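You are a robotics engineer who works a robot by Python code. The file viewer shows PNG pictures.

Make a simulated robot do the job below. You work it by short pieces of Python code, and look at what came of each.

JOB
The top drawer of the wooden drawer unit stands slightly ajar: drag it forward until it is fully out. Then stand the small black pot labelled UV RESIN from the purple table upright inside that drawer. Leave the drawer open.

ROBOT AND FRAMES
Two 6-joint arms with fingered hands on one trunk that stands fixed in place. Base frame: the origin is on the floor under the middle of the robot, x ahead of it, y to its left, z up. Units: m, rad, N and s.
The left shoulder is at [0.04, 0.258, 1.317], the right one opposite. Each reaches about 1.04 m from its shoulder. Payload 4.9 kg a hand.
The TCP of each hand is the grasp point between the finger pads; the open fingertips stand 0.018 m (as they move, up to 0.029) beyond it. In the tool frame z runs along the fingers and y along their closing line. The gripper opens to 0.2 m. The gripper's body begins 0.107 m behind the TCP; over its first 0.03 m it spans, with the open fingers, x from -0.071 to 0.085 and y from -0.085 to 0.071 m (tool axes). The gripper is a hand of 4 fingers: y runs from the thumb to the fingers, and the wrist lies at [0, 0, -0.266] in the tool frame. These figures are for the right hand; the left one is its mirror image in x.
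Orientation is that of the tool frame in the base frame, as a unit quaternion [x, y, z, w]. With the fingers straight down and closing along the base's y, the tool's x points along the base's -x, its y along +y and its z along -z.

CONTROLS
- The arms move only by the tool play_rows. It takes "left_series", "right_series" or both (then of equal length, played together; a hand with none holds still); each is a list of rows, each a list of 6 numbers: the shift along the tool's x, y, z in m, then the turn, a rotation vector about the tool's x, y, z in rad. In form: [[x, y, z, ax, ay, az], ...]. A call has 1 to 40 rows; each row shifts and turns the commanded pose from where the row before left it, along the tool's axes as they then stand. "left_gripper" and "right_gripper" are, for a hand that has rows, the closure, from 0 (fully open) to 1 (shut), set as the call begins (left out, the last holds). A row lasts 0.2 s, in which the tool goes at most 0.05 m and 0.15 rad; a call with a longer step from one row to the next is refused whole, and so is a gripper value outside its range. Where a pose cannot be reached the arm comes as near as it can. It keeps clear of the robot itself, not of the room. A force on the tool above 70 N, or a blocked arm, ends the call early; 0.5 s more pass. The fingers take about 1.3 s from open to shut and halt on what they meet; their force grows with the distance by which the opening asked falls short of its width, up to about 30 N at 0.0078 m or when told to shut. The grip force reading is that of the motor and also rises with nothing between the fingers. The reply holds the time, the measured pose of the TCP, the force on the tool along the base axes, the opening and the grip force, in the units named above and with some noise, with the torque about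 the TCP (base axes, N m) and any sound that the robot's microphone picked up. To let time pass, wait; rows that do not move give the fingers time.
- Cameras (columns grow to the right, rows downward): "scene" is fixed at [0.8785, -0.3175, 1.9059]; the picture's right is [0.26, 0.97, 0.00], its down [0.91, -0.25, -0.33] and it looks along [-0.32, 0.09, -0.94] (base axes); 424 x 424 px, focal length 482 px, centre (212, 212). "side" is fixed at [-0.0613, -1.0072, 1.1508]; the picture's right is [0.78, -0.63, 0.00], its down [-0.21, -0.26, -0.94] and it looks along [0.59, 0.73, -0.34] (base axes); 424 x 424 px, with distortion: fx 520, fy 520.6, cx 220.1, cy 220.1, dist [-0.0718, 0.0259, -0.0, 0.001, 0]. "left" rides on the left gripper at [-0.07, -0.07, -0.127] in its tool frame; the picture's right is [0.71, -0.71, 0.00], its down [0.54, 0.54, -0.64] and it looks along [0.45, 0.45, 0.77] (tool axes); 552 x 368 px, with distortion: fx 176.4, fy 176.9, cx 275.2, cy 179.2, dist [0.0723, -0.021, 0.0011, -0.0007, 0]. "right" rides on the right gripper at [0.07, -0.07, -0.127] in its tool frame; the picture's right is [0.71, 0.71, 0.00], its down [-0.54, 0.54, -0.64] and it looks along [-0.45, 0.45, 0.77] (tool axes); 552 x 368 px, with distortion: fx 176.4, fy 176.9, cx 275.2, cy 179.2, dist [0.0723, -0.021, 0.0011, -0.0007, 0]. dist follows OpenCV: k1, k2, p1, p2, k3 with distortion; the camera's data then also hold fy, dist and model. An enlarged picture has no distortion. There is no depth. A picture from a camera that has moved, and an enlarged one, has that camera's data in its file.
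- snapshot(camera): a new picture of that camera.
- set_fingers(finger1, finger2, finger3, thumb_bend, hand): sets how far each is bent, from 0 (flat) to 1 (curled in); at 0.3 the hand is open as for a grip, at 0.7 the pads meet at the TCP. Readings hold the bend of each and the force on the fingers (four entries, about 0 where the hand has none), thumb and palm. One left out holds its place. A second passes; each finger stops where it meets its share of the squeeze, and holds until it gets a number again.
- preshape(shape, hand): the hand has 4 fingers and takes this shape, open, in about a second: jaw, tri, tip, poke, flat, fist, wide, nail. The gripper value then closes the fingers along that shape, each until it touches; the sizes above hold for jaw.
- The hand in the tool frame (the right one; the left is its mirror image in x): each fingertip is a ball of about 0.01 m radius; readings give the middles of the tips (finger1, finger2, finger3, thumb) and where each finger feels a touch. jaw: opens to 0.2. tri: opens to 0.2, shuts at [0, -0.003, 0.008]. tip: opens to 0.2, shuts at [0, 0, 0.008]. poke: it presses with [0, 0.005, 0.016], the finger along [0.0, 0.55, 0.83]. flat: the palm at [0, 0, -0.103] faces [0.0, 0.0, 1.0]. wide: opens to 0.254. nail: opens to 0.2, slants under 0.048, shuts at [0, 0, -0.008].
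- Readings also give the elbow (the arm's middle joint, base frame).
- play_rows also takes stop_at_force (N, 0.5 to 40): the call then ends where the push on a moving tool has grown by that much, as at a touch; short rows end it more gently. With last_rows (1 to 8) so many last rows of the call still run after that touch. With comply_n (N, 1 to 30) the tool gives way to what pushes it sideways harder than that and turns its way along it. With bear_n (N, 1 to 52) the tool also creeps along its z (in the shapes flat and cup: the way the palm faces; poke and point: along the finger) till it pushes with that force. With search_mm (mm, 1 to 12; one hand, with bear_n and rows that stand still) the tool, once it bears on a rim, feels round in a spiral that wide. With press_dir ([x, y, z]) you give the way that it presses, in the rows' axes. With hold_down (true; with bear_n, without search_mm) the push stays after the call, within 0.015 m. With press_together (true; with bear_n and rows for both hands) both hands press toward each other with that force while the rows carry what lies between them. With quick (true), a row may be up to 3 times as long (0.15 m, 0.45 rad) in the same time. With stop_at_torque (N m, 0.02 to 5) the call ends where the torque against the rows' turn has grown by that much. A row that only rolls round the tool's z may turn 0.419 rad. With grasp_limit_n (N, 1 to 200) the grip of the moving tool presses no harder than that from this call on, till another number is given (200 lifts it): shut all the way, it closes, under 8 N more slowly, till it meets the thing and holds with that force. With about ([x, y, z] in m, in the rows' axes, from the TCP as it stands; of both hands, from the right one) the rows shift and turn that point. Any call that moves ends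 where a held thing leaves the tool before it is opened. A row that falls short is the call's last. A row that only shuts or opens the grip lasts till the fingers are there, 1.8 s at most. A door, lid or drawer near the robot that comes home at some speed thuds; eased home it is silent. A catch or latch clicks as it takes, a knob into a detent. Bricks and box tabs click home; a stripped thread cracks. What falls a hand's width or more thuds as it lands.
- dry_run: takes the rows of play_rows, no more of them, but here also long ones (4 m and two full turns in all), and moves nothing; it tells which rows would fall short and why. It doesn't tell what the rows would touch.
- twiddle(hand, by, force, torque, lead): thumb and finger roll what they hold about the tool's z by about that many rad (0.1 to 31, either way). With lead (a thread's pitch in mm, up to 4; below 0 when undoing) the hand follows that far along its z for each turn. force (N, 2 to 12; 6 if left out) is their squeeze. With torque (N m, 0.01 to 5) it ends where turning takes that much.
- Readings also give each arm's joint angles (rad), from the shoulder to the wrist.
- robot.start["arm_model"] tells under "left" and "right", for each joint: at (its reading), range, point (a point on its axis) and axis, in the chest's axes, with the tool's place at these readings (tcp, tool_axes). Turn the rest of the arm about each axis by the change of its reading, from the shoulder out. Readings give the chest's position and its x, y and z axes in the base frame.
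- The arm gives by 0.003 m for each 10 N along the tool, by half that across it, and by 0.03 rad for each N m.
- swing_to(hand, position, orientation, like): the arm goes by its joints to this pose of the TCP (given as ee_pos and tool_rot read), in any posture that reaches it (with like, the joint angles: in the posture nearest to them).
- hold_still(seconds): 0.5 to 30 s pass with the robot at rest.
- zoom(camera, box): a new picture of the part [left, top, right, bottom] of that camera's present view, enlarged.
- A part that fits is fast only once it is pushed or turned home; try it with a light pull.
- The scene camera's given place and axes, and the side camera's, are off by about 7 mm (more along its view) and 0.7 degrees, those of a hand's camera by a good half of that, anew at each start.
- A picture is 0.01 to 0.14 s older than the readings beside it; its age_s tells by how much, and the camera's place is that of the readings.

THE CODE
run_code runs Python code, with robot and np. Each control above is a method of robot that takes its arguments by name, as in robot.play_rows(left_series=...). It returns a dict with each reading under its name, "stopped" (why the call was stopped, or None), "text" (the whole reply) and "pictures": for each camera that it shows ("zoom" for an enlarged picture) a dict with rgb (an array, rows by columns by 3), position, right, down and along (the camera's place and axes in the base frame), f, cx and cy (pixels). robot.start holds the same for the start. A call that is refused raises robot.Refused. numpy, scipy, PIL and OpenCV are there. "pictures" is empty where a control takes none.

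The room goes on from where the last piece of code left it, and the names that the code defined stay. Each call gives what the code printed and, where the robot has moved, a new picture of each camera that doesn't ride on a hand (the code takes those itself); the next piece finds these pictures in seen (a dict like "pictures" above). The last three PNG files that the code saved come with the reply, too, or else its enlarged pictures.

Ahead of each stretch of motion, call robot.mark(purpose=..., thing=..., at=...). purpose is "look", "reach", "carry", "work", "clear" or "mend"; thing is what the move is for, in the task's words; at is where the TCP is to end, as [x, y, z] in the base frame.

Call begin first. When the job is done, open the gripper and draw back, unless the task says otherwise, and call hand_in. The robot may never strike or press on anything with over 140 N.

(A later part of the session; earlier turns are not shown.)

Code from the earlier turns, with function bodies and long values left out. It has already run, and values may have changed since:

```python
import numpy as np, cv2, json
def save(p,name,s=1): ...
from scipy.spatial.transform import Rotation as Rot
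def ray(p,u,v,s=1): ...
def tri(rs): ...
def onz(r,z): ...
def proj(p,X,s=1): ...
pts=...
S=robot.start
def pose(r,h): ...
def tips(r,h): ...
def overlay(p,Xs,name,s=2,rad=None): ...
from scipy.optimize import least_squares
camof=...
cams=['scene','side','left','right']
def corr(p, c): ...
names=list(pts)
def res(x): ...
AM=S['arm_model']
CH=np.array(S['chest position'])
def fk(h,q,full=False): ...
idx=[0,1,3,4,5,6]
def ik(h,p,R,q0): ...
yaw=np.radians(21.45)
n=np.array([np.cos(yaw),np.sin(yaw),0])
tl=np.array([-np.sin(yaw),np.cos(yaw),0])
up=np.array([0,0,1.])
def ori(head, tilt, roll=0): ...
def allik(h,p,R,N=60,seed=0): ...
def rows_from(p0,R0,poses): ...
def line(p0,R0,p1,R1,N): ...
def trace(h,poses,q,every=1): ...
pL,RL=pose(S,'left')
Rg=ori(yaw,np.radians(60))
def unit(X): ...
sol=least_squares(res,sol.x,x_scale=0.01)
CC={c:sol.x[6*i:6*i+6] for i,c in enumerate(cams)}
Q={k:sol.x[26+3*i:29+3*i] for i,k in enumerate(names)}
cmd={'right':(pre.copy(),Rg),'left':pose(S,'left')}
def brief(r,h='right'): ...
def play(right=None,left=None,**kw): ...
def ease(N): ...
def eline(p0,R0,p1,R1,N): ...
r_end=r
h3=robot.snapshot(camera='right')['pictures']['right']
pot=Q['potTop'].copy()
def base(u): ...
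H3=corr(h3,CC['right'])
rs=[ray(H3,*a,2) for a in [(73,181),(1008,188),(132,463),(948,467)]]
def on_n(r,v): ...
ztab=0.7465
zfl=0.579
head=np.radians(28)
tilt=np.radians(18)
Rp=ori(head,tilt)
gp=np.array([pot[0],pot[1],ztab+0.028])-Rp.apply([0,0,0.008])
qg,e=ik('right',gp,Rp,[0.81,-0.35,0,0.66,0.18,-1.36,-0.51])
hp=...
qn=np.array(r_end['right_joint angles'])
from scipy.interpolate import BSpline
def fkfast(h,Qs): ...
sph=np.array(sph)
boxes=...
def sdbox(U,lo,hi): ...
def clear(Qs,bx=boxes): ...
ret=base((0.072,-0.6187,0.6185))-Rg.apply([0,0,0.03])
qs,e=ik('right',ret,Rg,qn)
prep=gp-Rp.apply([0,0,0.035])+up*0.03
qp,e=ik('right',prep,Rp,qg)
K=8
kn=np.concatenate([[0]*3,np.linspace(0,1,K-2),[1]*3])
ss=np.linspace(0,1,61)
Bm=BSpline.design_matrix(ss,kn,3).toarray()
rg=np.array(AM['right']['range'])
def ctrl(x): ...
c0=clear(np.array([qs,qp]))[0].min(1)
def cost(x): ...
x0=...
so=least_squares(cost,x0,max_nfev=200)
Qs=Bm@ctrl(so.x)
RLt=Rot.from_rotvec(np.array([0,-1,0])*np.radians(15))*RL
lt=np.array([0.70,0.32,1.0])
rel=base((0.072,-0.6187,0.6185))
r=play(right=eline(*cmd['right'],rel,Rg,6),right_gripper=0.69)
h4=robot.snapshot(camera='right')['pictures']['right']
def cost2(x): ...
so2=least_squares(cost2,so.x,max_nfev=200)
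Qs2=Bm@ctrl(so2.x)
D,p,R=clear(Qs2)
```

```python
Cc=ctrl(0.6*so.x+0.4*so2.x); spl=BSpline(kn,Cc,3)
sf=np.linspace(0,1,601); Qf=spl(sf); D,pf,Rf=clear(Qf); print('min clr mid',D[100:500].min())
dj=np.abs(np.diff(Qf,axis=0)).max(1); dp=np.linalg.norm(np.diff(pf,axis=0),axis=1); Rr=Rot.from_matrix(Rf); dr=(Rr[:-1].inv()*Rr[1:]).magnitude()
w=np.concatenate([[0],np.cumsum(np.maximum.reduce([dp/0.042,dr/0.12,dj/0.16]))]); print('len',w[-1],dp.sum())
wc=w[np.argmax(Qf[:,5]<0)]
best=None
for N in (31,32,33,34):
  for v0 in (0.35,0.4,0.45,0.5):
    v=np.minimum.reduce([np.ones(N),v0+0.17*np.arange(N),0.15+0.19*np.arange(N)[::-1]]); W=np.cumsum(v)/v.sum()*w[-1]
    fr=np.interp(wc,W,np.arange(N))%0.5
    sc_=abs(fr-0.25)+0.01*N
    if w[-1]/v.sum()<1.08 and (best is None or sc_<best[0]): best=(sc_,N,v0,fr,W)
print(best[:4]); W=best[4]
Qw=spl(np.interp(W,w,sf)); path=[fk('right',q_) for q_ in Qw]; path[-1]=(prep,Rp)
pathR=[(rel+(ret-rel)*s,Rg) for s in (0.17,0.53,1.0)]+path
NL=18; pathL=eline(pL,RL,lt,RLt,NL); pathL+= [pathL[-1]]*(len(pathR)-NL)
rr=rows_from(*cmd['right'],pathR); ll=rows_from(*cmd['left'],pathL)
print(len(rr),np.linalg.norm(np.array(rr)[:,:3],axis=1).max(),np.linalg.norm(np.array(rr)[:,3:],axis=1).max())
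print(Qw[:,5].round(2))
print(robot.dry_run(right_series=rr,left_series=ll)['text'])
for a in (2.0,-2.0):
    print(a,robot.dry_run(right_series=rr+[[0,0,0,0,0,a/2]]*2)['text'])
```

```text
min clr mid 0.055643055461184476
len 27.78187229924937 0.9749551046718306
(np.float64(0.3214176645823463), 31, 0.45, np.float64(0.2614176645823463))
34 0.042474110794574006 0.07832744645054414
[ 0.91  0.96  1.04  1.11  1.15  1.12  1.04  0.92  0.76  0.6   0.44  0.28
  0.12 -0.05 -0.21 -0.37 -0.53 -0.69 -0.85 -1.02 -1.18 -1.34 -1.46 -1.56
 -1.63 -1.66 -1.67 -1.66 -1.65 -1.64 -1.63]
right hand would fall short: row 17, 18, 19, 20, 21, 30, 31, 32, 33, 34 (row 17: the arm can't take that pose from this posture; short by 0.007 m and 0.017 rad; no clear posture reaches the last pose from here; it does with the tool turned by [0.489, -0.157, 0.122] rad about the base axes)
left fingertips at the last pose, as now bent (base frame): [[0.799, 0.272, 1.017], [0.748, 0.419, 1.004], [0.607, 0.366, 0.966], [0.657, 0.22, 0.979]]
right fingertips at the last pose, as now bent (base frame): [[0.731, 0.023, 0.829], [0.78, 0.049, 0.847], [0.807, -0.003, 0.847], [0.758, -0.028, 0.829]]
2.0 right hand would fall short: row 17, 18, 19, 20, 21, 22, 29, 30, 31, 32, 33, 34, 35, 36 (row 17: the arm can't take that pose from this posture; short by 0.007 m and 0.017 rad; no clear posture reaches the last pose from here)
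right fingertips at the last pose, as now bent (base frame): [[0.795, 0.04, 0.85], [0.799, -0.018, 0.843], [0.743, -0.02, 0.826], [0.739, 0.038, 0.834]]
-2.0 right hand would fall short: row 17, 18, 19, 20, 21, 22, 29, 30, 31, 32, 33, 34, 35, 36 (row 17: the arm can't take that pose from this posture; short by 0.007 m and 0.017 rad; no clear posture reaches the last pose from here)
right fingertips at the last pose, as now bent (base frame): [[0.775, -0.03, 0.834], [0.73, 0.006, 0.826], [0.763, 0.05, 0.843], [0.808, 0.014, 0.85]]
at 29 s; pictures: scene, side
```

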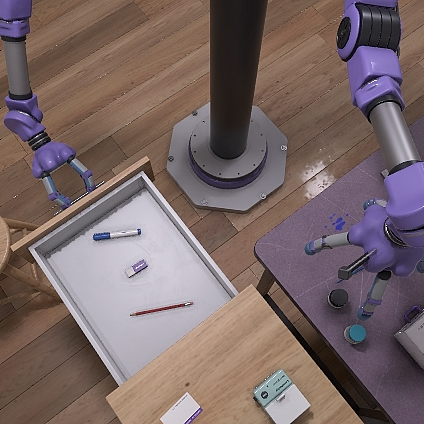

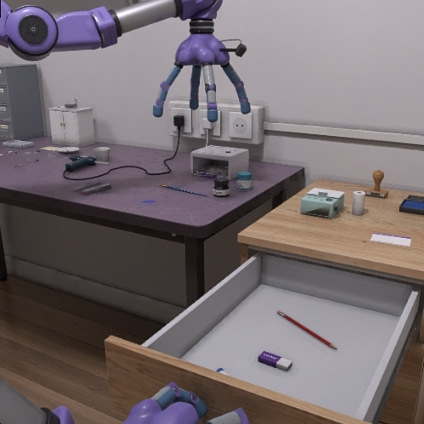

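```python
plc=base((0.405,-0.545,zfl+0.028))
for hd in (-30,-15,0,15,28):
    R=ori(np.radians(hd),tilt); out=[]
    for dz in (0,0.1,0.2):
        qq,e=ik('right',plc+up*dz-R.apply([0,0,0.008]),R,[0.05,0.3,0,1.25,2.7,1.2,1.5]); out.append((qq.round(2).tolist(),round(float(e),4)))
    print(hd,out)
for hd in (15,21,28,35):
    R=ori(np.radians(hd),tilt); g=np.array([pot[0],pot[1],ztab+0.028])-R.apply([0,0,0.008])
    for X in (g,g-R.apply([0,0,0.035])+up*0.03):
        qq,e=ik('right',X,R,[0.81,-0.35,0,0.66,2.55,1.36,1.87]); print(hd,qq.round(2),round(e,4))
```

```text
-30 [([0.11, 0.12, 0.0, 1.33, 2.71, 1.38, 2.5], 0.0), ([0.08, 0.15, 0.0, 1.6, 2.62, 1.7, 2.37], 0.0), ([0.13, 0.19, 0.0, 1.81, 2.49, 2.04, 2.2], 0.0)]
-15 [([0.09, 0.16, 0.0, 1.34, 2.85, 1.33, 2.23], 0.0), ([0.06, 0.21, 0.0, 1.62, 2.77, 1.65, 2.13], 0.0), ([0.1, 0.26, 0.0, 1.82, 2.67, 1.98, 2.02], 0.0)]
0 [([0.09, 0.16, 0.0, 1.35, 2.86, 1.36, 1.96], 0.0205), ([0.06, 0.24, 0.0, 1.62, 2.86, 1.64, 1.88], 0.0079), ([0.09, 0.33, 0.0, 1.82, 2.84, 1.93, 1.81], 0.0)]
15 [([0.11, 0.15, 0.0, 1.34, 2.86, 1.41, 1.68], 0.0409), ([0.09, 0.24, 0.0, 1.6, 2.86, 1.7, 1.59], 0.0272), ([0.12, 0.34, 0.0, 1.79, 2.86, 1.97, 1.53], 0.0159)]
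28 [([0.14, 0.16, 0.0, 1.32, 2.86, 1.48, 1.42], 0.0558), ([0.13, 0.24, 0.0, 1.57, 2.86, 1.77, 1.33], 0.041), ([0.16, 0.33, 0.0, 1.75, 2.86, 2.04, 1.27], 0.0285)]
15 [ 0.85 -0.36  0.    0.57  2.51  1.35  2.02] 0.0
15 [ 0.76 -0.39  0.    0.87  2.38  1.62  1.86] 0.0
21 [ 0.85 -0.35  0.    0.58  2.56  1.36  1.89] 0.0
21 [ 0.76 -0.38  0.    0.88  2.42  1.63  1.74] 0.0
28 [ 0.86 -0.33  0.    0.57  2.61  1.36  1.74] 0.0
28 [ 0.77 -0.36  0.    0.87  2.47  1.63  1.6 ] 0.0
35 [ 0.88 -0.32  0.    0.54  2.67  1.36  1.6 ] 0.0
35 [ 0.79 -0.34  0.    0.85  2.53  1.64  1.47] 0.0
at 29 s; pictures: none, as the robot has not moved
```

```python
for ia,ib in [(5,13+3),(6,16),(7,16),(7,18),(8,17),(8,19),(9,18)]:
    L_=np.linspace(Qw[ia],Qw[ib],21); D,p,R=clear(L_)
    print(ia,ib,'q6',Qw[ia,5].round(2),Qw[ib,5].round(2),unit(p[0]).round(3),unit(p[-1]).round(3),'minz',p[:,2].min().round(3),'clr',D.min().round(3))
```

```text
5 16 q6 1.12 -0.53 [ 0.094 -0.685  0.794] [ 0.394 -0.549  0.832] minz 0.764 clr 0.014
6 16 q6 1.04 -0.53 [ 0.134 -0.679  0.806] [ 0.394 -0.549  0.832] minz 0.776 clr 0.023
7 16 q6 0.92 -0.53 [ 0.174 -0.668  0.814] [ 0.394 -0.549  0.832] minz 0.788 clr 0.032
7 18 q6 0.92 -0.85 [ 0.174 -0.668  0.814] [ 0.444 -0.52   0.836] minz 0.769 clr 0.021
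8 17 q6 0.76 -0.69 [ 0.212 -0.653  0.82 ] [ 0.418 -0.535  0.834] minz 0.791 clr 0.038
8 19 q6 0.76 -1.02 [ 0.212 -0.653  0.82 ] [ 0.471 -0.504  0.837] minz 0.772 clr 0.026
9 18 q6 0.6 -0.85 [ 0.244 -0.638  0.824] [ 0.444 -0.52   0.836] minz 0.794 clr 0.047
at 29 s; pictures: none, as the robot has not moved
```

```python
def seg(w0,w1,v):
    v=np.array(v,float); W_=w0+np.cumsum(v)/v.sum()*(w1-w0); Q_=spl(np.interp(W_,w,sf)); return [fk('right',q_) for q_ in Q_],Q_
p1,Q1=seg(0,W[9],[0.45,0.65,0.85,1,1,1,1,1,0.85,0.6,0.3])
pathR=[(rel+(ret-rel)*s,Rg) for s in (0.17,0.53,1.0)]+p1
pathL=eline(pL,RL,lt,RLt,len(pathR))
d=robot.dry_run(right_series=rows_from(*cmd['right'],pathR),left_series=rows_from(*cmd['left'],pathL)); print(d['text'])
if 'fall short' not in d['text']:
    robot.mark(purpose='reach',thing='small black pot labelled UV RESIN',at=list(map(float,gp)))
    r=play(right=pathR,left=pathL); brief(r); print(r['left_ee_pos'],r['left_joint angles'])
    if not r['stopped']:
        pB,RB=fk('right',Qw[18])
        r=robot.swing_to(hand='right',position=list(map(float,pB)),orientation=list(map(float,RB.as_quat())),like=list(map(float,Qw[18])))
        cmd['right']=(pB,RB); brief(r)
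        p2,Q2=seg(W[18],w[-1],[0.3,0.6,0.85,1,1,1,1,1,1,0.9,0.72,0.53,0.34,0.15]); p2[-1]=(prep,Rp)
        print(robot.dry_run(right_series=rows_from(*cmd['right'],p2))['text'])
        h5=robot.snapshot(camera='right')['pictures']['right']; save(h5,'a.png',2)
```

```text
every row is in reach
left fingertips at the last pose, as now bent (base frame): [[0.799, 0.272, 1.017], [0.748, 0.419, 1.004], [0.607, 0.367, 0.966], [0.657, 0.22, 0.979]]
right fingertips at the last pose, as now bent (base frame): [[0.446, -0.483, 0.793], [0.463, -0.471, 0.847], [0.485, -0.524, 0.852], [0.469, -0.536, 0.798]]
t 32.2 stopped None
  ee_pos [0.4585, -0.5074, 0.8221]
  tool_rot [0.134, 0.807, 0.292, 0.495]
  ft_force [0.6, -0.6, -0.9]
  torque [-0.03, -0.03, 0.02]
  opening 0.0624
  grip_force 0.1
  bend [0.58, 0.58, 0.58, 0.58]
  finger forces [0.1, 0.0, 0.1, 0.0, 0.0, 0.0]
  fingertips [[0.0408, 0.0008, 0.0086], [0.0, 0.041, 0.0076], [-0.0413, -0.0003, 0.0085], [-0.0002, -0.0408, 0.0075]]
  joint angles [-0.902, 1.271, 0.0, 1.698, 0.621, 0.616, -0.792]
  unit [ 0.2412 -0.6399  0.8221]
left joints allow a turn about the tool's z of: [5.061, -0.873]
right joints allow a turn about the tool's z of: [3.84, -2.094]
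[0.6999, 0.3179, 1.0001] [0.661, 0.15, 0.0, 1.546, 1.164, -2.534, 2.136]
t 35.3 stopped None
  ee_pos [0.603, -0.3215, 0.8367]
  tool_rot [0.177, 0.874, 0.208, 0.401]
  ft_force [-0.4, 0.4, 0.2]
  torque [-0.02, -0.03, 0.02]
  opening 0.0624
  grip_force 0.1
  bend [0.58, 0.58, 0.58, 0.58]
  finger forces [0.0, 0.0, 0.0, 0.1, 0.0, 0.0]
  fingertips [[0.0408, 0.0008, 0.0086], [0.0, 0.041, 0.0076], [-0.0413, -0.0003, 0.0085], [-0.0002, -0.0408, 0.0075]]
  joint angles [-0.215, 0.473, 0.0, 1.916, 0.834, -0.857, -0.848]
  unit [ 0.4437 -0.5197  0.8367]

right hand would fall short: row 9, 10, 11, 12, 13, 14 (row 9: the arm would meet the robot's body; short by 0.026 m and 0.052 rad; no clear posture reaches the last pose from here; it does with the tool turned by [0.489, -0.157, 0.122] rad about the base axes)
right fingertips at the last pose, as now bent (base frame): [[0.73, 0.025, 0.829], [0.779, 0.051, 0.847], [0.806, 0.0, 0.847], [0.758, -0.026, 0.829]]
at 35 s; pictures: scene, side, a.png
```

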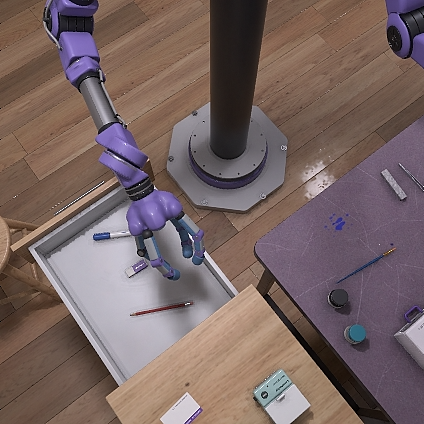

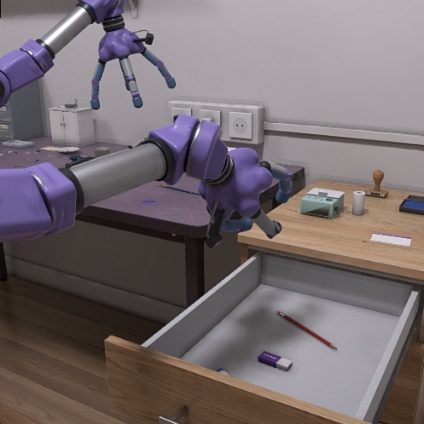

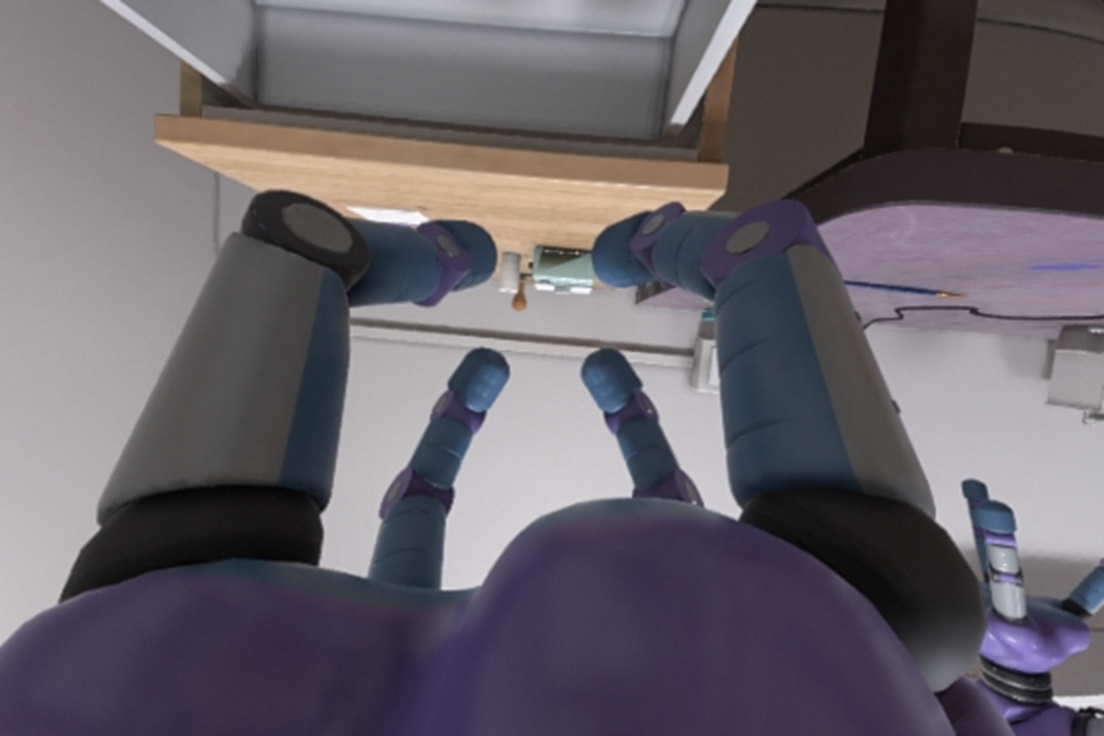

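```python
print(Q2.round(2))
qc=np.array(r['right_joint angles'])
def probe(qs_):
    ps=[fk('right',q_) for q_ in qs_]
    t=robot.dry_run(right_series=rows_from(*cmd['right'],ps))['text'].split('\n')[0]
    return t
import re
for q1,q4 in ((0.3,1.6),(0.5,1.3),(0.7,1.0),(0.8,0.8),(0.9,0.6),(1.0,0.5),(1.1,0.5)):
    via=np.array([q1,0.0,0,q4,0.4,-1.5,-0.6])
    qs_=[qc+(via-qc)*s for s in np.linspace(0,1,9)[1:]]+[via+np.array([0,-0.02*k,0,0,0,0,0]) for k in range(1,21)]
    t=probe(qs_); m=re.search(r'\(row (\d+): ([^;]*);',t)
    print(q1,q4,(round(-0.02*(int(m.group(1))-8),2),m.group(2)) if m else t)
```

```text
[[-0.19  0.44  0.    1.91  0.84 -0.9  -0.86]
 [-0.14  0.38  0.    1.89  0.82 -0.99 -0.85]
 [-0.06  0.28  0.    1.86  0.8  -1.12 -0.84]
 [ 0.04  0.17  0.    1.8   0.76 -1.27 -0.83]
 [ 0.14  0.06  0.    1.73  0.71 -1.4  -0.81]
 [ 0.24 -0.04  0.    1.64  0.66 -1.51 -0.78]
 [ 0.33 -0.12  0.    1.53  0.59 -1.59 -0.75]
 [ 0.43 -0.19  0.    1.41  0.53 -1.64 -0.71]
 [ 0.53 -0.25  0.    1.27  0.46 -1.67 -0.67]
 [ 0.62 -0.3   0.    1.13  0.4  -1.67 -0.63]
 [ 0.68 -0.33  0.    1.02  0.36 -1.66 -0.6 ]
 [ 0.73 -0.34  0.    0.94  0.34 -1.65 -0.58]
 [ 0.76 -0.36  0.    0.89  0.32 -1.64 -0.56]
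 [ 0.77 -0.36  0.    0.87  0.31 -1.63 -0.56]]
0.3 1.6 (-0.18, "the arm would meet the robot's body")
0.5 1.3 (-0.24, "the arm would meet the robot's body")
0.7 1.0 (-0.3, "the arm would meet the robot's body")
0.8 0.8 (-0.32, "the arm would meet the robot's body")
0.9 0.6 (-0.34, "the arm would meet the robot's body")
1.0 0.5 (-0.36, "the arm would meet the robot's body")
1.1 0.5 (-0.38, "the arm would meet the robot's body")
at 35 s; pictures: scene, side
```

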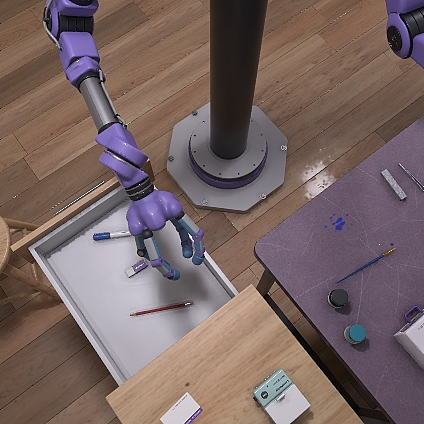

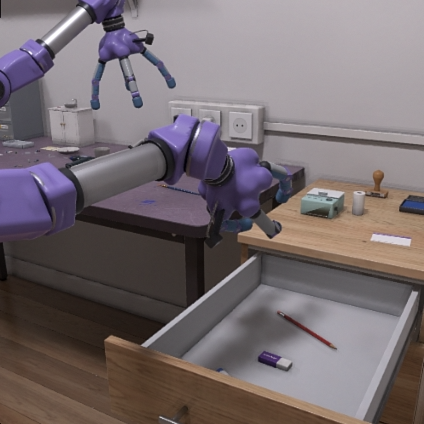

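```python
def q2lim(q1): return np.interp(q1,[-0.5,0.0,0.3,0.5,0.7,0.8,0.9,1.0,1.1],[0.0,-0.07,-0.16,-0.22,-0.28,-0.30,-0.32,-0.34,-0.36])
hg=0.031
for hd in (40,45,50,55,60,65):
  for ti in (18,19,20,21,22,24):
    R=ori(np.radians(hd),np.radians(ti)); g=np.array([pot[0],pot[1],ztab+hg])-R.apply([0,0,0.008]); o=[]
    for X in (g,g+up*0.03,g+up*0.058):
        qq,e=ik('right',X,R,qg); o.append(f"q4 {qq[3]:.2f} m {qq[1]-q2lim(qq[0]):+.3f} e{e:.3f}")
    print(hd,ti,' | '.join(o))
```

```text
40 18 q4 0.53 m +0.011 e0.000 | q4 0.66 m -0.006 e0.000 | q4 0.74 m -0.018 e0.000
40 19 q4 0.57 m +0.006 e0.000 | q4 0.69 m -0.010 e0.000 | q4 0.77 m -0.022 e0.000
40 20 q4 0.61 m +0.002 e0.000 | q4 0.72 m -0.014 e0.000 | q4 0.80 m -0.025 e0.000
40 21 q4 0.65 m -0.002 e0.000 | q4 0.76 m -0.017 e0.000 | q4 0.83 m -0.028 e0.000
40 22 q4 0.68 m -0.005 e0.000 | q4 0.78 m -0.020 e0.000 | q4 0.86 m -0.031 e0.000
40 24 q4 0.74 m -0.011 e0.000 | q4 0.84 m -0.025 e0.000 | q4 0.91 m -0.035 e0.000
45 18 q4 0.48 m +0.028 e0.000 | q4 0.62 m +0.009 e0.000 | q4 0.72 m -0.003 e0.000
45 19 q4 0.53 m +0.023 e0.000 | q4 0.66 m +0.006 e0.000 | q4 0.75 m -0.006 e0.000
45 20 q4 0.57 m +0.019 e0.000 | q4 0.69 m +0.003 e0.000 | q4 0.78 m -0.008 e0.000
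45 21 q4 0.61 m +0.016 e0.000 | q4 0.72 m +0.000 e0.000 | q4 0.80 m -0.010 e0.000
45 22 q4 0.64 m +0.013 e0.000 | q4 0.75 m -0.002 e0.000 | q4 0.83 m -0.012 e0.000
45 24 q4 0.70 m +0.009 e0.000 | q4 0.80 m -0.005 e0.000 | q4 0.88 m -0.015 e0.000
50 18 q4 0.42 m +0.046 e0.000 | q4 0.58 m +0.025 e0.000 | q4 0.68 m +0.013 e0.000
50 19 q4 0.47 m +0.041 e0.000 | q4 0.62 m +0.022 e0.000 | q4 0.71 m +0.011 e0.000
50 20 q4 0.52 m +0.037 e0.000 | q4 0.65 m +0.020 e0.000 | q4 0.74 m +0.009 e0.000
50 21 q4 0.56 m +0.034 e0.000 | q4 0.68 m +0.018 e0.000 | q4 0.77 m +0.007 e0.000
50 22 q4 0.60 m +0.032 e0.000 | q4 0.71 m +0.017 e0.000 | q4 0.79 m +0.006 e0.000
50 24 q4 0.66 m +0.029 e0.000 | q4 0.76 m +0.015 e0.000 | q4 0.84 m +0.005 e0.000
55 18 q4 0.31 m +0.069 e0.000 | q4 0.53 m +0.042 e0.000 | q4 0.64 m +0.029 e0.000
55 19 q4 0.39 m +0.062 e0.000 | q4 0.57 m +0.040 e0.000 | q4 0.67 m +0.027 e0.000
55 20 q4 0.45 m +0.057 e0.000 | q4 0.60 m +0.038 e0.000 | q4 0.70 m +0.026 e0.000
55 21 q4 0.49 m +0.054 e0.000 | q4 0.63 m +0.037 e0.000 | q4 0.73 m +0.026 e0.000
55 22 q4 0.53 m +0.052 e0.000 | q4 0.66 m +0.036 e0.000 | q4 0.75 m +0.025 e0.000
55 24 q4 0.59 m +0.050 e0.000 | q4 0.71 m +0.035 e0.000 | q4 0.80 m +0.025 e0.000
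60 18 q4 0.17 m +0.094 e0.002 | q4 0.45 m +0.061 e0.000 | q4 0.58 m +0.046 e0.000
60 19 q4 0.17 m +0.098 e0.000 | q4 0.50 m +0.059 e0.000 | q4 0.61 m +0.045 e0.000
60 20 q4 0.33 m +0.082 e0.000 | q4 0.53 m +0.057 e0.000 | q4 0.64 m +0.044 e0.000
60 21 q4 0.39 m +0.078 e0.000 | q4 0.57 m +0.056 e0.000 | q4 0.67 m +0.044 e0.000
60 22 q4 0.44 m +0.075 e0.000 | q4 0.60 m +0.056 e0.000 | q4 0.70 m +0.044 e0.000
60 24 q4 0.51 m +0.072 e0.000 | q4 0.65 m +0.056 e0.000 | q4 0.74 m +0.045 e0.000
65 18 q4 0.17 m +0.100 e0.006 | q4 0.34 m +0.084 e0.000 | q4 0.51 m +0.064 e0.000
65 19 q4 0.17 m +0.105 e0.004 | q4 0.40 m +0.080 e0.000 | q4 0.55 m +0.063 e0.000
65 20 q4 0.17 m +0.109 e0.003 | q4 0.44 m +0.078 e0.000 | q4 0.58 m +0.063 e0.000
65 21 q4 0.17 m +0.113 e0.001 | q4 0.48 m +0.077 e0.000 | q4 0.60 m +0.063 e0.000
65 22 q4 0.26 m +0.106 e0.000 | q4 0.51 m +0.077 e0.000 | q4 0.63 m +0.064 e0.000
65 24 q4 0.39 m +0.099 e0.000 | q4 0.57 m +0.078 e0.000 | q4 0.68 m +0.066 e0.000
at 35 s; pictures: none, as the robot has not moved
```

```python
head=np.radians(53); tilt=np.radians(19.5); teal=Q['tealTop']
def cyl(X,c,rad,ztop):
    d=np.stack([np.linalg.norm(X[...,:2]-c[:2],axis=-1)-rad,X[...,2]-ztop],-1)
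    return np.linalg.norm(np.maximum(d,0),axis=-1)+np.minimum(d.max(-1),0)
for ro in (-20,-10,0,10,20):
    R=ori(head,tilt,np.radians(ro)); g=np.array([pot[0],pot[1],ztab+hg])-R.apply([0,0,0.008]); X=g+R.apply(sph[:,:3])
    T=g+R.apply([[0.031,0,0.008],[0,0.031,0.008],[-0.031,0,0.008],[0,-0.031,0.008]])
    print(ro,'teal',(cyl(X,teal,0.0213,0.792)-sph[:,3]).min().round(4),'table',(X[:,2]-sph[:,3]-ztab).min().round(4),'tip h',(T[:,2]-ztab).round(4),'dirs',np.degrees(np.arctan2(*(T-pot)[:,[1,0]].T)).round(0))
Rp=ori(head,tilt,0); gp=np.array([pot[0],pot[1],ztab+hg])-Rp.apply([0,0,0.008]); prep=gp+up*0.058
qg,e=ik('right',gp,Rp,qg); qp,e=ik('right',prep,Rp,qg); qs,e=ik('right',*cmd['right'],qc); print(qs,qp,qg)
K=6; kn=np.concatenate([[0]*3,np.linspace(0,1,K-2),[1]*3]); ss=np.linspace(0,1,41); Bm=BSpline.design_matrix(ss,kn,3).toarray()
c0=clear(np.array([qs,qp]))[0].min(1)
def cost3(x):
    Qs=Bm@ctrl(x); p,R,J=fkfast('right',Qs)
    return np.concatenate([cost(x),np.diff(R,axis=0).ravel()*3,np.maximum(q2lim(Qs[:,0])+0.02-Qs[:,1],0)*60])
x0=np.array([qs+(qp-qs)*s for s in np.linspace(0,1,K)[1:-1]])[:,idx].ravel()
so3=least_squares(cost3,x0,max_nfev=200)
spl=BSpline(kn,ctrl(so3.x),3); Qf=spl(sf); D,pf,Rf=clear(Qf)
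dj=np.abs(np.diff(Qf,axis=0)).max(1); dp=np.linalg.norm(np.diff(pf,axis=0),axis=1); Rr=Rot.from_matrix(Rf); dr=(Rr[:-1].inv()*Rr[1:]).magnitude()
w=np.concatenate([[0],np.cumsum(np.maximum.reduce([dp/0.042,dr/0.12,dj/0.16]))]); print('len',w[-1],dp.sum())
p2,Q2=seg(0,w[-1],[0.3,0.6,0.85,1,1,1,1,1,1,0.9,0.72,0.53,0.34,0.15]); p2[-1]=(prep,Rp)
D,p,R=clear(Q2)
for i in range(len(Q2)): print(Q2[i].round(2),unit(p[i]).round(3),'clr',D[i].min().round(3),list(boxes)[D[i].min(0).argmin()],'m',(Q2[i,1]-q2lim(Q2[i,0])).round(3))
print(robot.dry_run(right_series=rows_from(*cmd['right'],p2+eline(prep,Rp,gp,Rp,6)))['text'])
```

```text
-20 teal 0.0155 table 0.0043 tip h [0.0216 0.0354 0.0404 0.0266] dirs [-153.  119.   27.  -61.]
-10 teal 0.0101 table 0.0055 tip h [0.0225 0.0369 0.0395 0.0251] dirs [-164.  110.   16.  -70.]
0 teal 0.0068 table 0.0071 tip h [0.0237 0.0383 0.0383 0.0237] dirs [-174.  100.    6.  -80.]
10 teal 0.0061 table 0.0055 tip h [0.0251 0.0395 0.0369 0.0225] dirs [176.  90.  -4. -90.]
20 teal 0.0091 table 0.0043 tip h [0.0266 0.0404 0.0354 0.0216] dirs [ 167.   79.  -13. -101.]
[-0.2159  0.4738  0.      1.9141  0.8404 -0.8546 -0.8577] [ 0.8763 -0.2954  0.      0.7021  0.5113 -1.6005 -1.0332] [ 0.9354 -0.2763  0.      0.4548  0.4496 -1.3591 -1.1424]
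len 10.811763530806019 0.3936005727956067
[-0.19  0.44  0.    1.91  0.84 -0.9  -0.87] [ 0.452 -0.516  0.837] clr 0.097 drawer m 0.487
[-0.13  0.38  0.    1.89  0.85 -1.   -0.89] [ 0.469 -0.506  0.838] clr 0.1 drawer m 0.434
[-0.04  0.3   0.    1.85  0.85 -1.15 -0.91] [ 0.494 -0.491  0.841] clr 0.102 table m 0.359
[ 0.07  0.19  0.    1.79  0.85 -1.31 -0.93] [ 0.526 -0.471  0.845] clr 0.088 table m 0.282
[ 0.19  0.09  0.    1.7   0.83 -1.48 -0.94] [ 0.56  -0.447  0.852] clr 0.081 table m 0.214
[ 0.31 -0.01  0.    1.6   0.79 -1.61 -0.95] [ 0.595 -0.421  0.859] clr 0.081 table m 0.157
[ 0.43 -0.09  0.    1.47  0.75 -1.71 -0.95] [ 0.628 -0.394  0.866] clr 0.082 table m 0.111
[ 0.55 -0.16  0.    1.31  0.7  -1.76 -0.95] [ 0.66  -0.365  0.871] clr 0.077 pots m 0.078
[ 0.66 -0.21  0.    1.14  0.64 -1.77 -0.97] [ 0.687 -0.337  0.87 ] clr 0.066 pots m 0.058
[ 0.74 -0.24  0.    0.99  0.6  -1.73 -0.99] [ 0.705 -0.314  0.865] clr 0.052 pots m 0.044
[ 0.8  -0.27  0.    0.87  0.56 -1.69 -1.  ] [ 0.717 -0.295  0.858] clr 0.037 pots m 0.032
[ 0.84 -0.28  0.    0.78  0.54 -1.65 -1.02] [ 0.723 -0.281  0.851] clr 0.027 pots m 0.025
[ 0.87 -0.29  0.    0.73  0.52 -1.61 -1.03] [ 0.727 -0.273  0.845] clr 0.022 pots m 0.022
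[ 0.88 -0.3   0.    0.7   0.51 -1.6  -1.03] [ 0.728 -0.269  0.843] clr 0.02 pots m 0.02
every row is in reach
right fingertips at the last pose, as now bent (base frame): [[0.738, 0.014, 0.768], [0.771, 0.057, 0.787], [0.818, 0.022, 0.787], [0.785, -0.021, 0.768]]
at 35 s; pictures: scene, side
```

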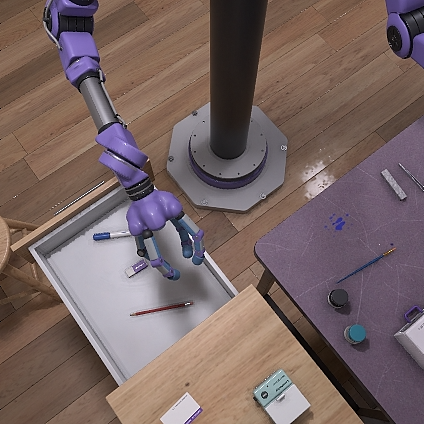

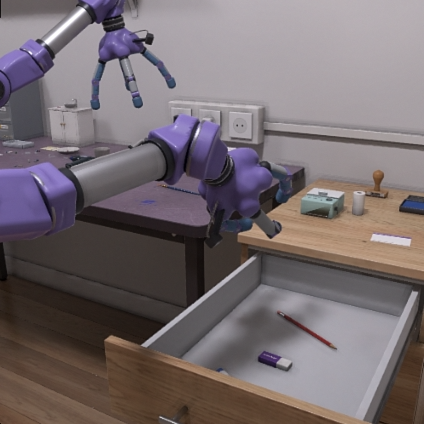

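```python
ro=np.radians(-10); fr=np.cumsum([0.3,0.6,0.85,1,1,1,1,1,1,0.9,0.72,0.53,0.34,0.15]); fr/=fr[-1]
p2=[(a,B*Rot.from_rotvec([0,0,ro*s])) for (a,B),s in zip(p2,fr)]; Rp=p2[-1][1]
robot.mark(purpose='reach',thing='small black pot labelled UV RESIN',at=list(map(float,gp)))
r=play(right=p2,right_gripper=0.71); brief(r); r_pre=r
h6=robot.snapshot(camera='right')['pictures']['right']
h6z=robot.zoom(camera='right',box=[206,70,346,210])['pictures']['zoom']
s6=robot.zoom(camera='side',box=[180,115,270,205])['pictures']['zoom']
c6=robot.zoom(camera='scene',box=[290,245,390,345])['pictures']['zoom']
T=tips(r,'right')
def ring(c,rad,z,N=16): return [np.array([c[0]+rad*np.cos(a),c[1]+rad*np.sin(a),z]) for a in np.arange(N)*2*np.pi/N]
mk=ring(pot,0.019,pot[2])+[pot,teal,Q['brush']]
overlay(corr(h6z,CC['right']),mk+list(T),'a.png',2)
overlay(corr(s6,CC['side']),[pot,teal]+list(T),'b.png',2)
overlay(corr(c6,CC['scene']),[pot,teal]+list(T),'c.png',2);
```

```text
t 38.4 stopped None
  ee_pos [0.7769, 0.0155, 0.8426]
  tool_rot [-0.155, 0.973, 0.117, 0.125]
  ft_force [-0.1, -0.3, -0.4]
  torque [0.03, 0.0, -0.04]
  opening 0.0573
  grip_force 0.1
  bend [0.58, 0.59, 0.59, 0.59]
  finger forces [0.1, 0.1, 0.0, 0.1, 0.1, 0.0]
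  fingertips [[0.0386, -0.0003, 0.0087], [0.0001, 0.0389, 0.0083], [-0.0379, 0.0012, 0.0084], [0.0001, -0.039, 0.0069]]
  joint angles [0.88, -0.295, 0.0, 0.696, 0.51, -1.593, -1.211]
  unit [ 0.7288 -0.2697  0.8426]
right joints allow a turn about the tool's z of: [4.189, -1.745]
at 38 s; pictures: scene, side, a.png, b.png, c.png
```

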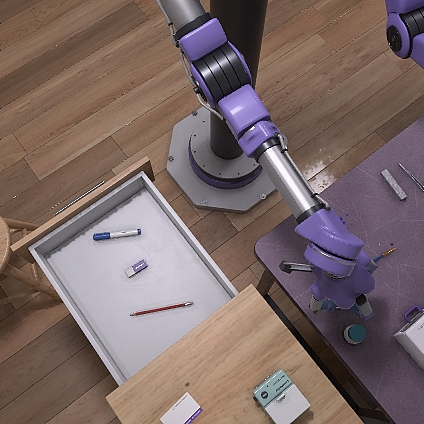

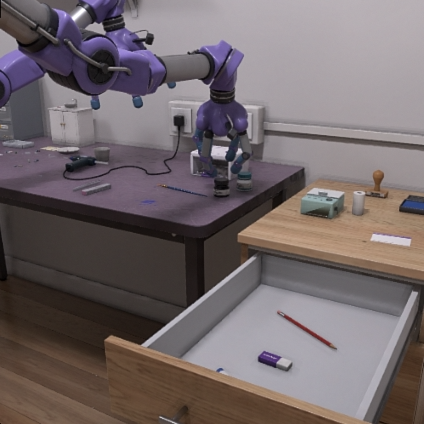

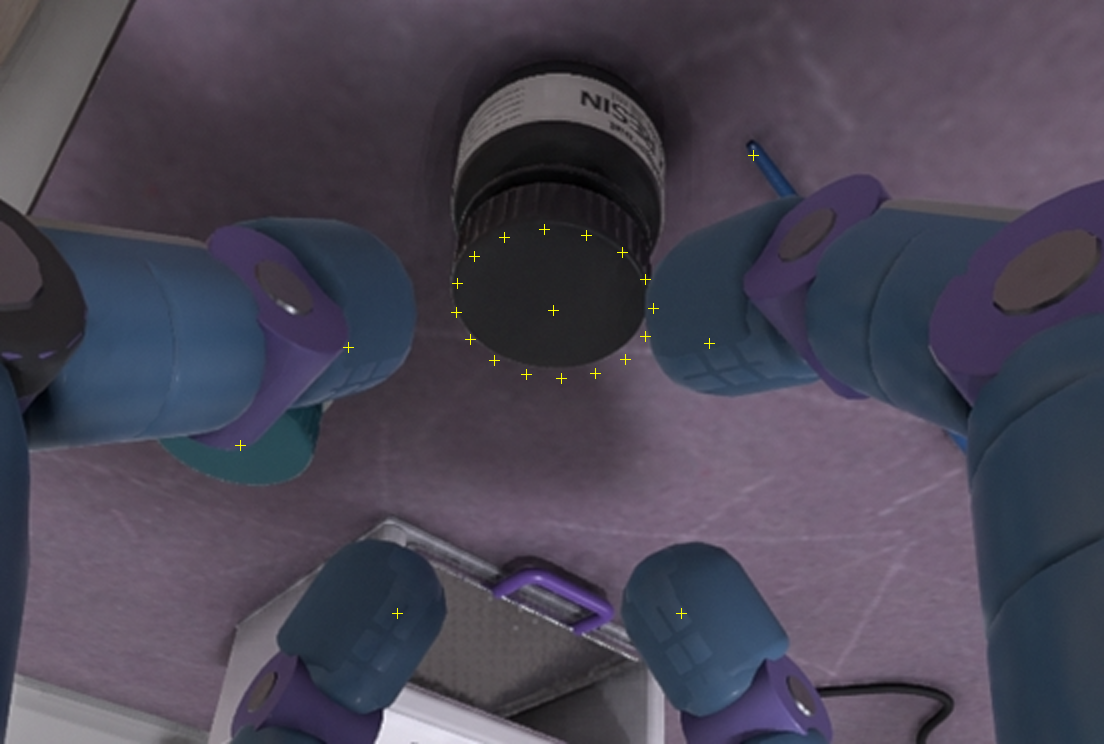

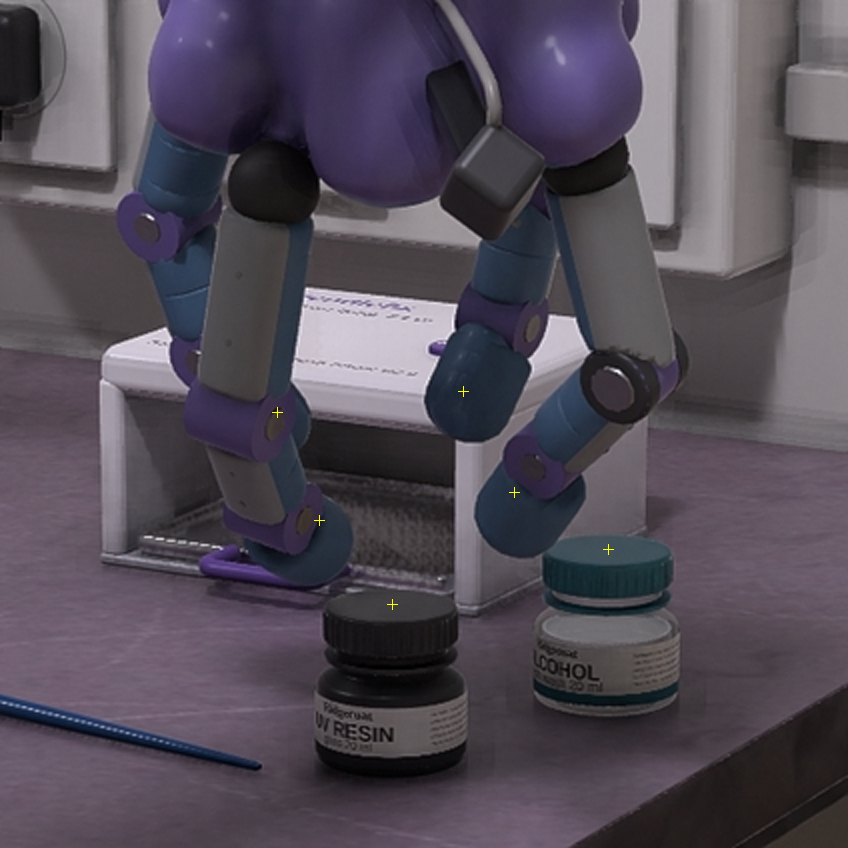

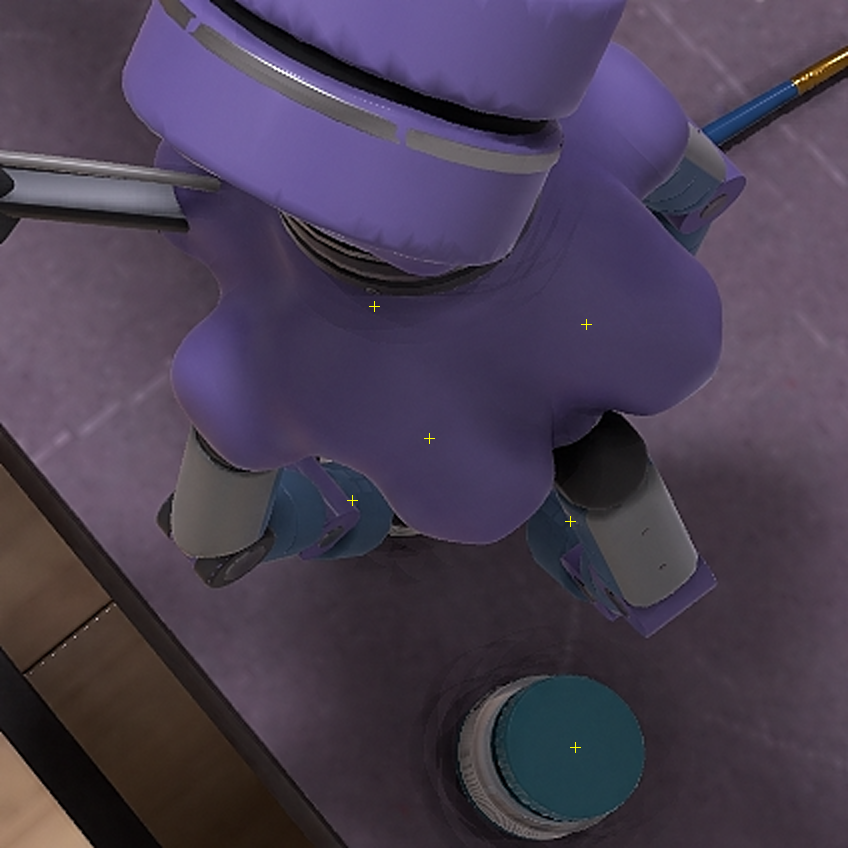

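```python
camof[id(h6z)]='right'; camof[id(s6)]='side'
pts['potTop'].append((h6z,549,301)); pts['brush'].append((h6z,751,144))
sol=least_squares(res,sol.x,x_scale=0.01); print(sol.cost,np.abs(sol.fun).max())
CC={c:sol.x[6*i:6*i+6] for i,c in enumerate(cams)}; print(CC,sol.x[24:26])
Q={k:sol.x[26+3*i:29+3*i] for i,k in enumerate(names)}
for k in ('potTop','tealTop','brush','barL','topL'): print(k,Q[k])
pot=Q['potTop'].copy(); teal=Q['tealTop']
ztab=pot[2]-0.0452
mk=ring(pot,0.019,pot[2])+ring(pot,0.0212,ztab+0.006)+[pot,teal,Q['brush']]
overlay(corr(h6z,CC['right']),mk+list(T),'a.png',2);
print('cmd',cmd['right'][0],'tips',T)
```

```text
22.143230981593724 1.895724527496986
{'scene': array([-0.0026,  0.0002, -0.0117,  0.0087,  0.0024,  0.0146]), 'side': array([-0.    ,  0.0022,  0.0007,  0.0014,  0.0038,  0.0025]), 'left': array([-0.0032, -0.0038, -0.0069,  0.0074, -0.0015, -0.0039]), 'right': array([ 0.0052,  0.0032,  0.0048, -0.0016, -0.0048, -0.005 ])} [0.0023 0.0008]
potTop [0.7779 0.017  0.7926]
tealTop [0.866  0.0249 0.7925]
brush [0.7412 0.0311 0.7492]
barL [ 0.6357 -0.3249  0.6206]
topL [ 0.6804 -0.163   0.7159]
cmd [0.7762 0.0157 0.843 ] tips [[ 0.7433  0.007   0.8236]
 [ 0.7657  0.0537  0.8421]
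 [ 0.8131  0.0292  0.8455]
 [ 0.7911 -0.0187  0.8287]]
at 38 s; pictures: a.png
```

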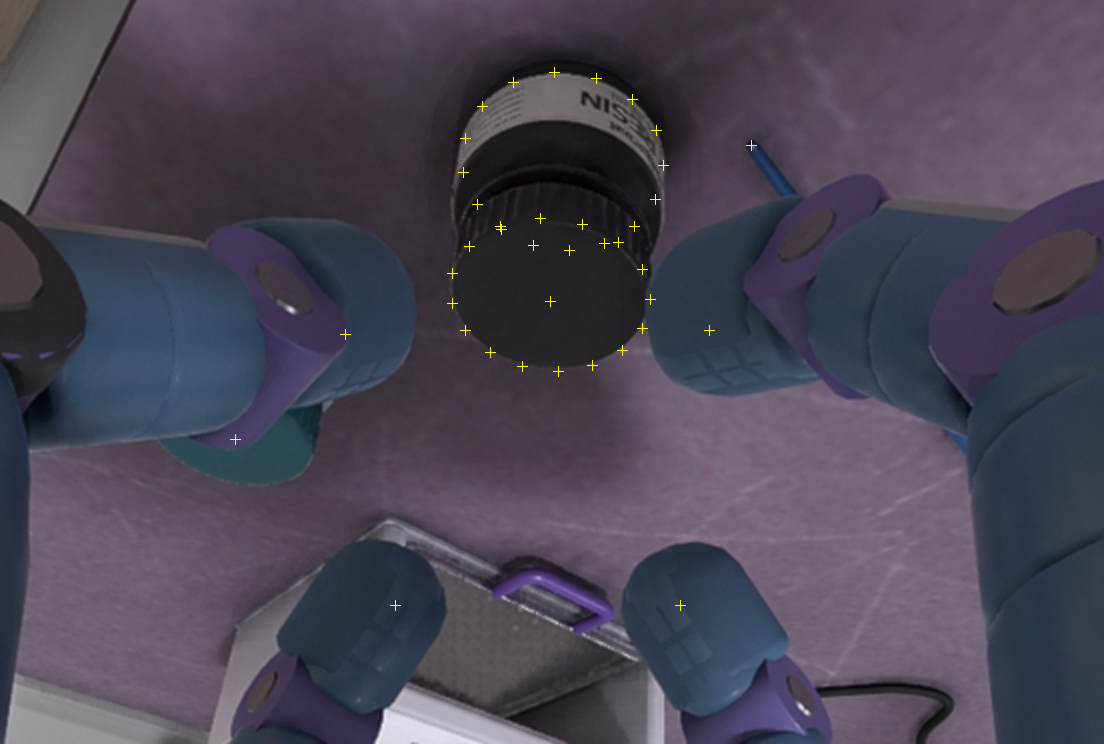

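```python
hv=np.array([np.cos(head),np.sin(head),0]); hg=0.032
gp=np.array([pot[0],pot[1],ztab+hg])-Rp.apply([0,0,0.008])-hv*0.0012
robot.mark(purpose='reach',thing='small black pot labelled UV RESIN',at=list(map(float,gp)))
r=play(right=eline(*cmd['right'],gp,Rp,7)); brief(r)
s7=robot.zoom(camera='side',box=[185,140,260,215])['pictures']['zoom']; save(s7,'b.png',2)
if not r['stopped'] and np.linalg.norm(r['right_ft_force'])<3 and np.linalg.norm(np.array(r['right_ee_pos'])-gp)<0.003:
    r=play(right=[(gp,Rp)],right_gripper=1.0,grasp_limit_n=10); brief(r)
r_g=r
h7=robot.zoom(camera='right',box=[206,100,346,240])['pictures']['zoom']; save(h7,'a.png',2)
s8=robot.zoom(camera='side',box=[185,140,260,215])['pictures']['zoom']; save(s8,'c.png',2)
```

```text
t 40.3 stopped None
  ee_pos [0.7747, 0.0157, 0.7869]
  tool_rot [-0.155, 0.973, 0.118, 0.122]
  ft_force [1.0, -0.4, -0.4]
  torque [-0.02, -0.01, -0.02]
  opening 0.0573
  grip_force 0.0
  bend [0.58, 0.59, 0.59, 0.59]
  finger forces [0.0, 0.1, 0.0, 0.0, 0.1, 0.0]
  fingertips [[0.0386, -0.0003, 0.0087], [0.0001, 0.0389, 0.0083], [-0.0379, 0.0012, 0.0084], [0.0001, -0.039, 0.0069]]
  joint angles [0.923, -0.276, 0.0, 0.483, 0.456, -1.377, -1.311]
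  unit [ 0.7268 -0.2687  0.7869]
right joints allow a turn about the tool's z of: [4.189, -1.571]
t 41.6 stopped None
  ee_pos [0.7749, 0.0153, 0.787]
  tool_rot [-0.155, 0.973, 0.118, 0.123]
  ft_force [-0.3, 0.5, 2.0]
  torque [0.0, 0.01, 0.05]
  opening 0.035
  grip_force 9.8
  bend [0.63, 0.64, 0.63, 0.63]
  finger forces [6.7, 4.7, 6.6, 0.0, 5.6, 0.0]
  fingertips [[0.028, 0.0013, 0.0075], [0.0, 0.0255, 0.007], [-0.0269, -0.0005, 0.0075], [0.0, -0.0269, 0.0084]]
  joint angles [0.923, -0.276, 0.0, 0.483, 0.454, -1.379, -1.311]
  unit [ 0.7268 -0.2691  0.787 ]
left_mean force: [-0.09, -0.07, -0.13]
right_mean force: [-0.02, -0.06, 0.04]
right_touch: [[0.0215, 0.0024, 0.0106], [-0.0022, 0.0202, 0.0025], [-0.0197, 0.0007, 0.0047], [0.0019, -0.0197, 0.011]]
right joints allow a turn about the tool's z of: [4.189, -1.571]
at 42 s; pictures: scene, side, b.png, a.png, c.png
```

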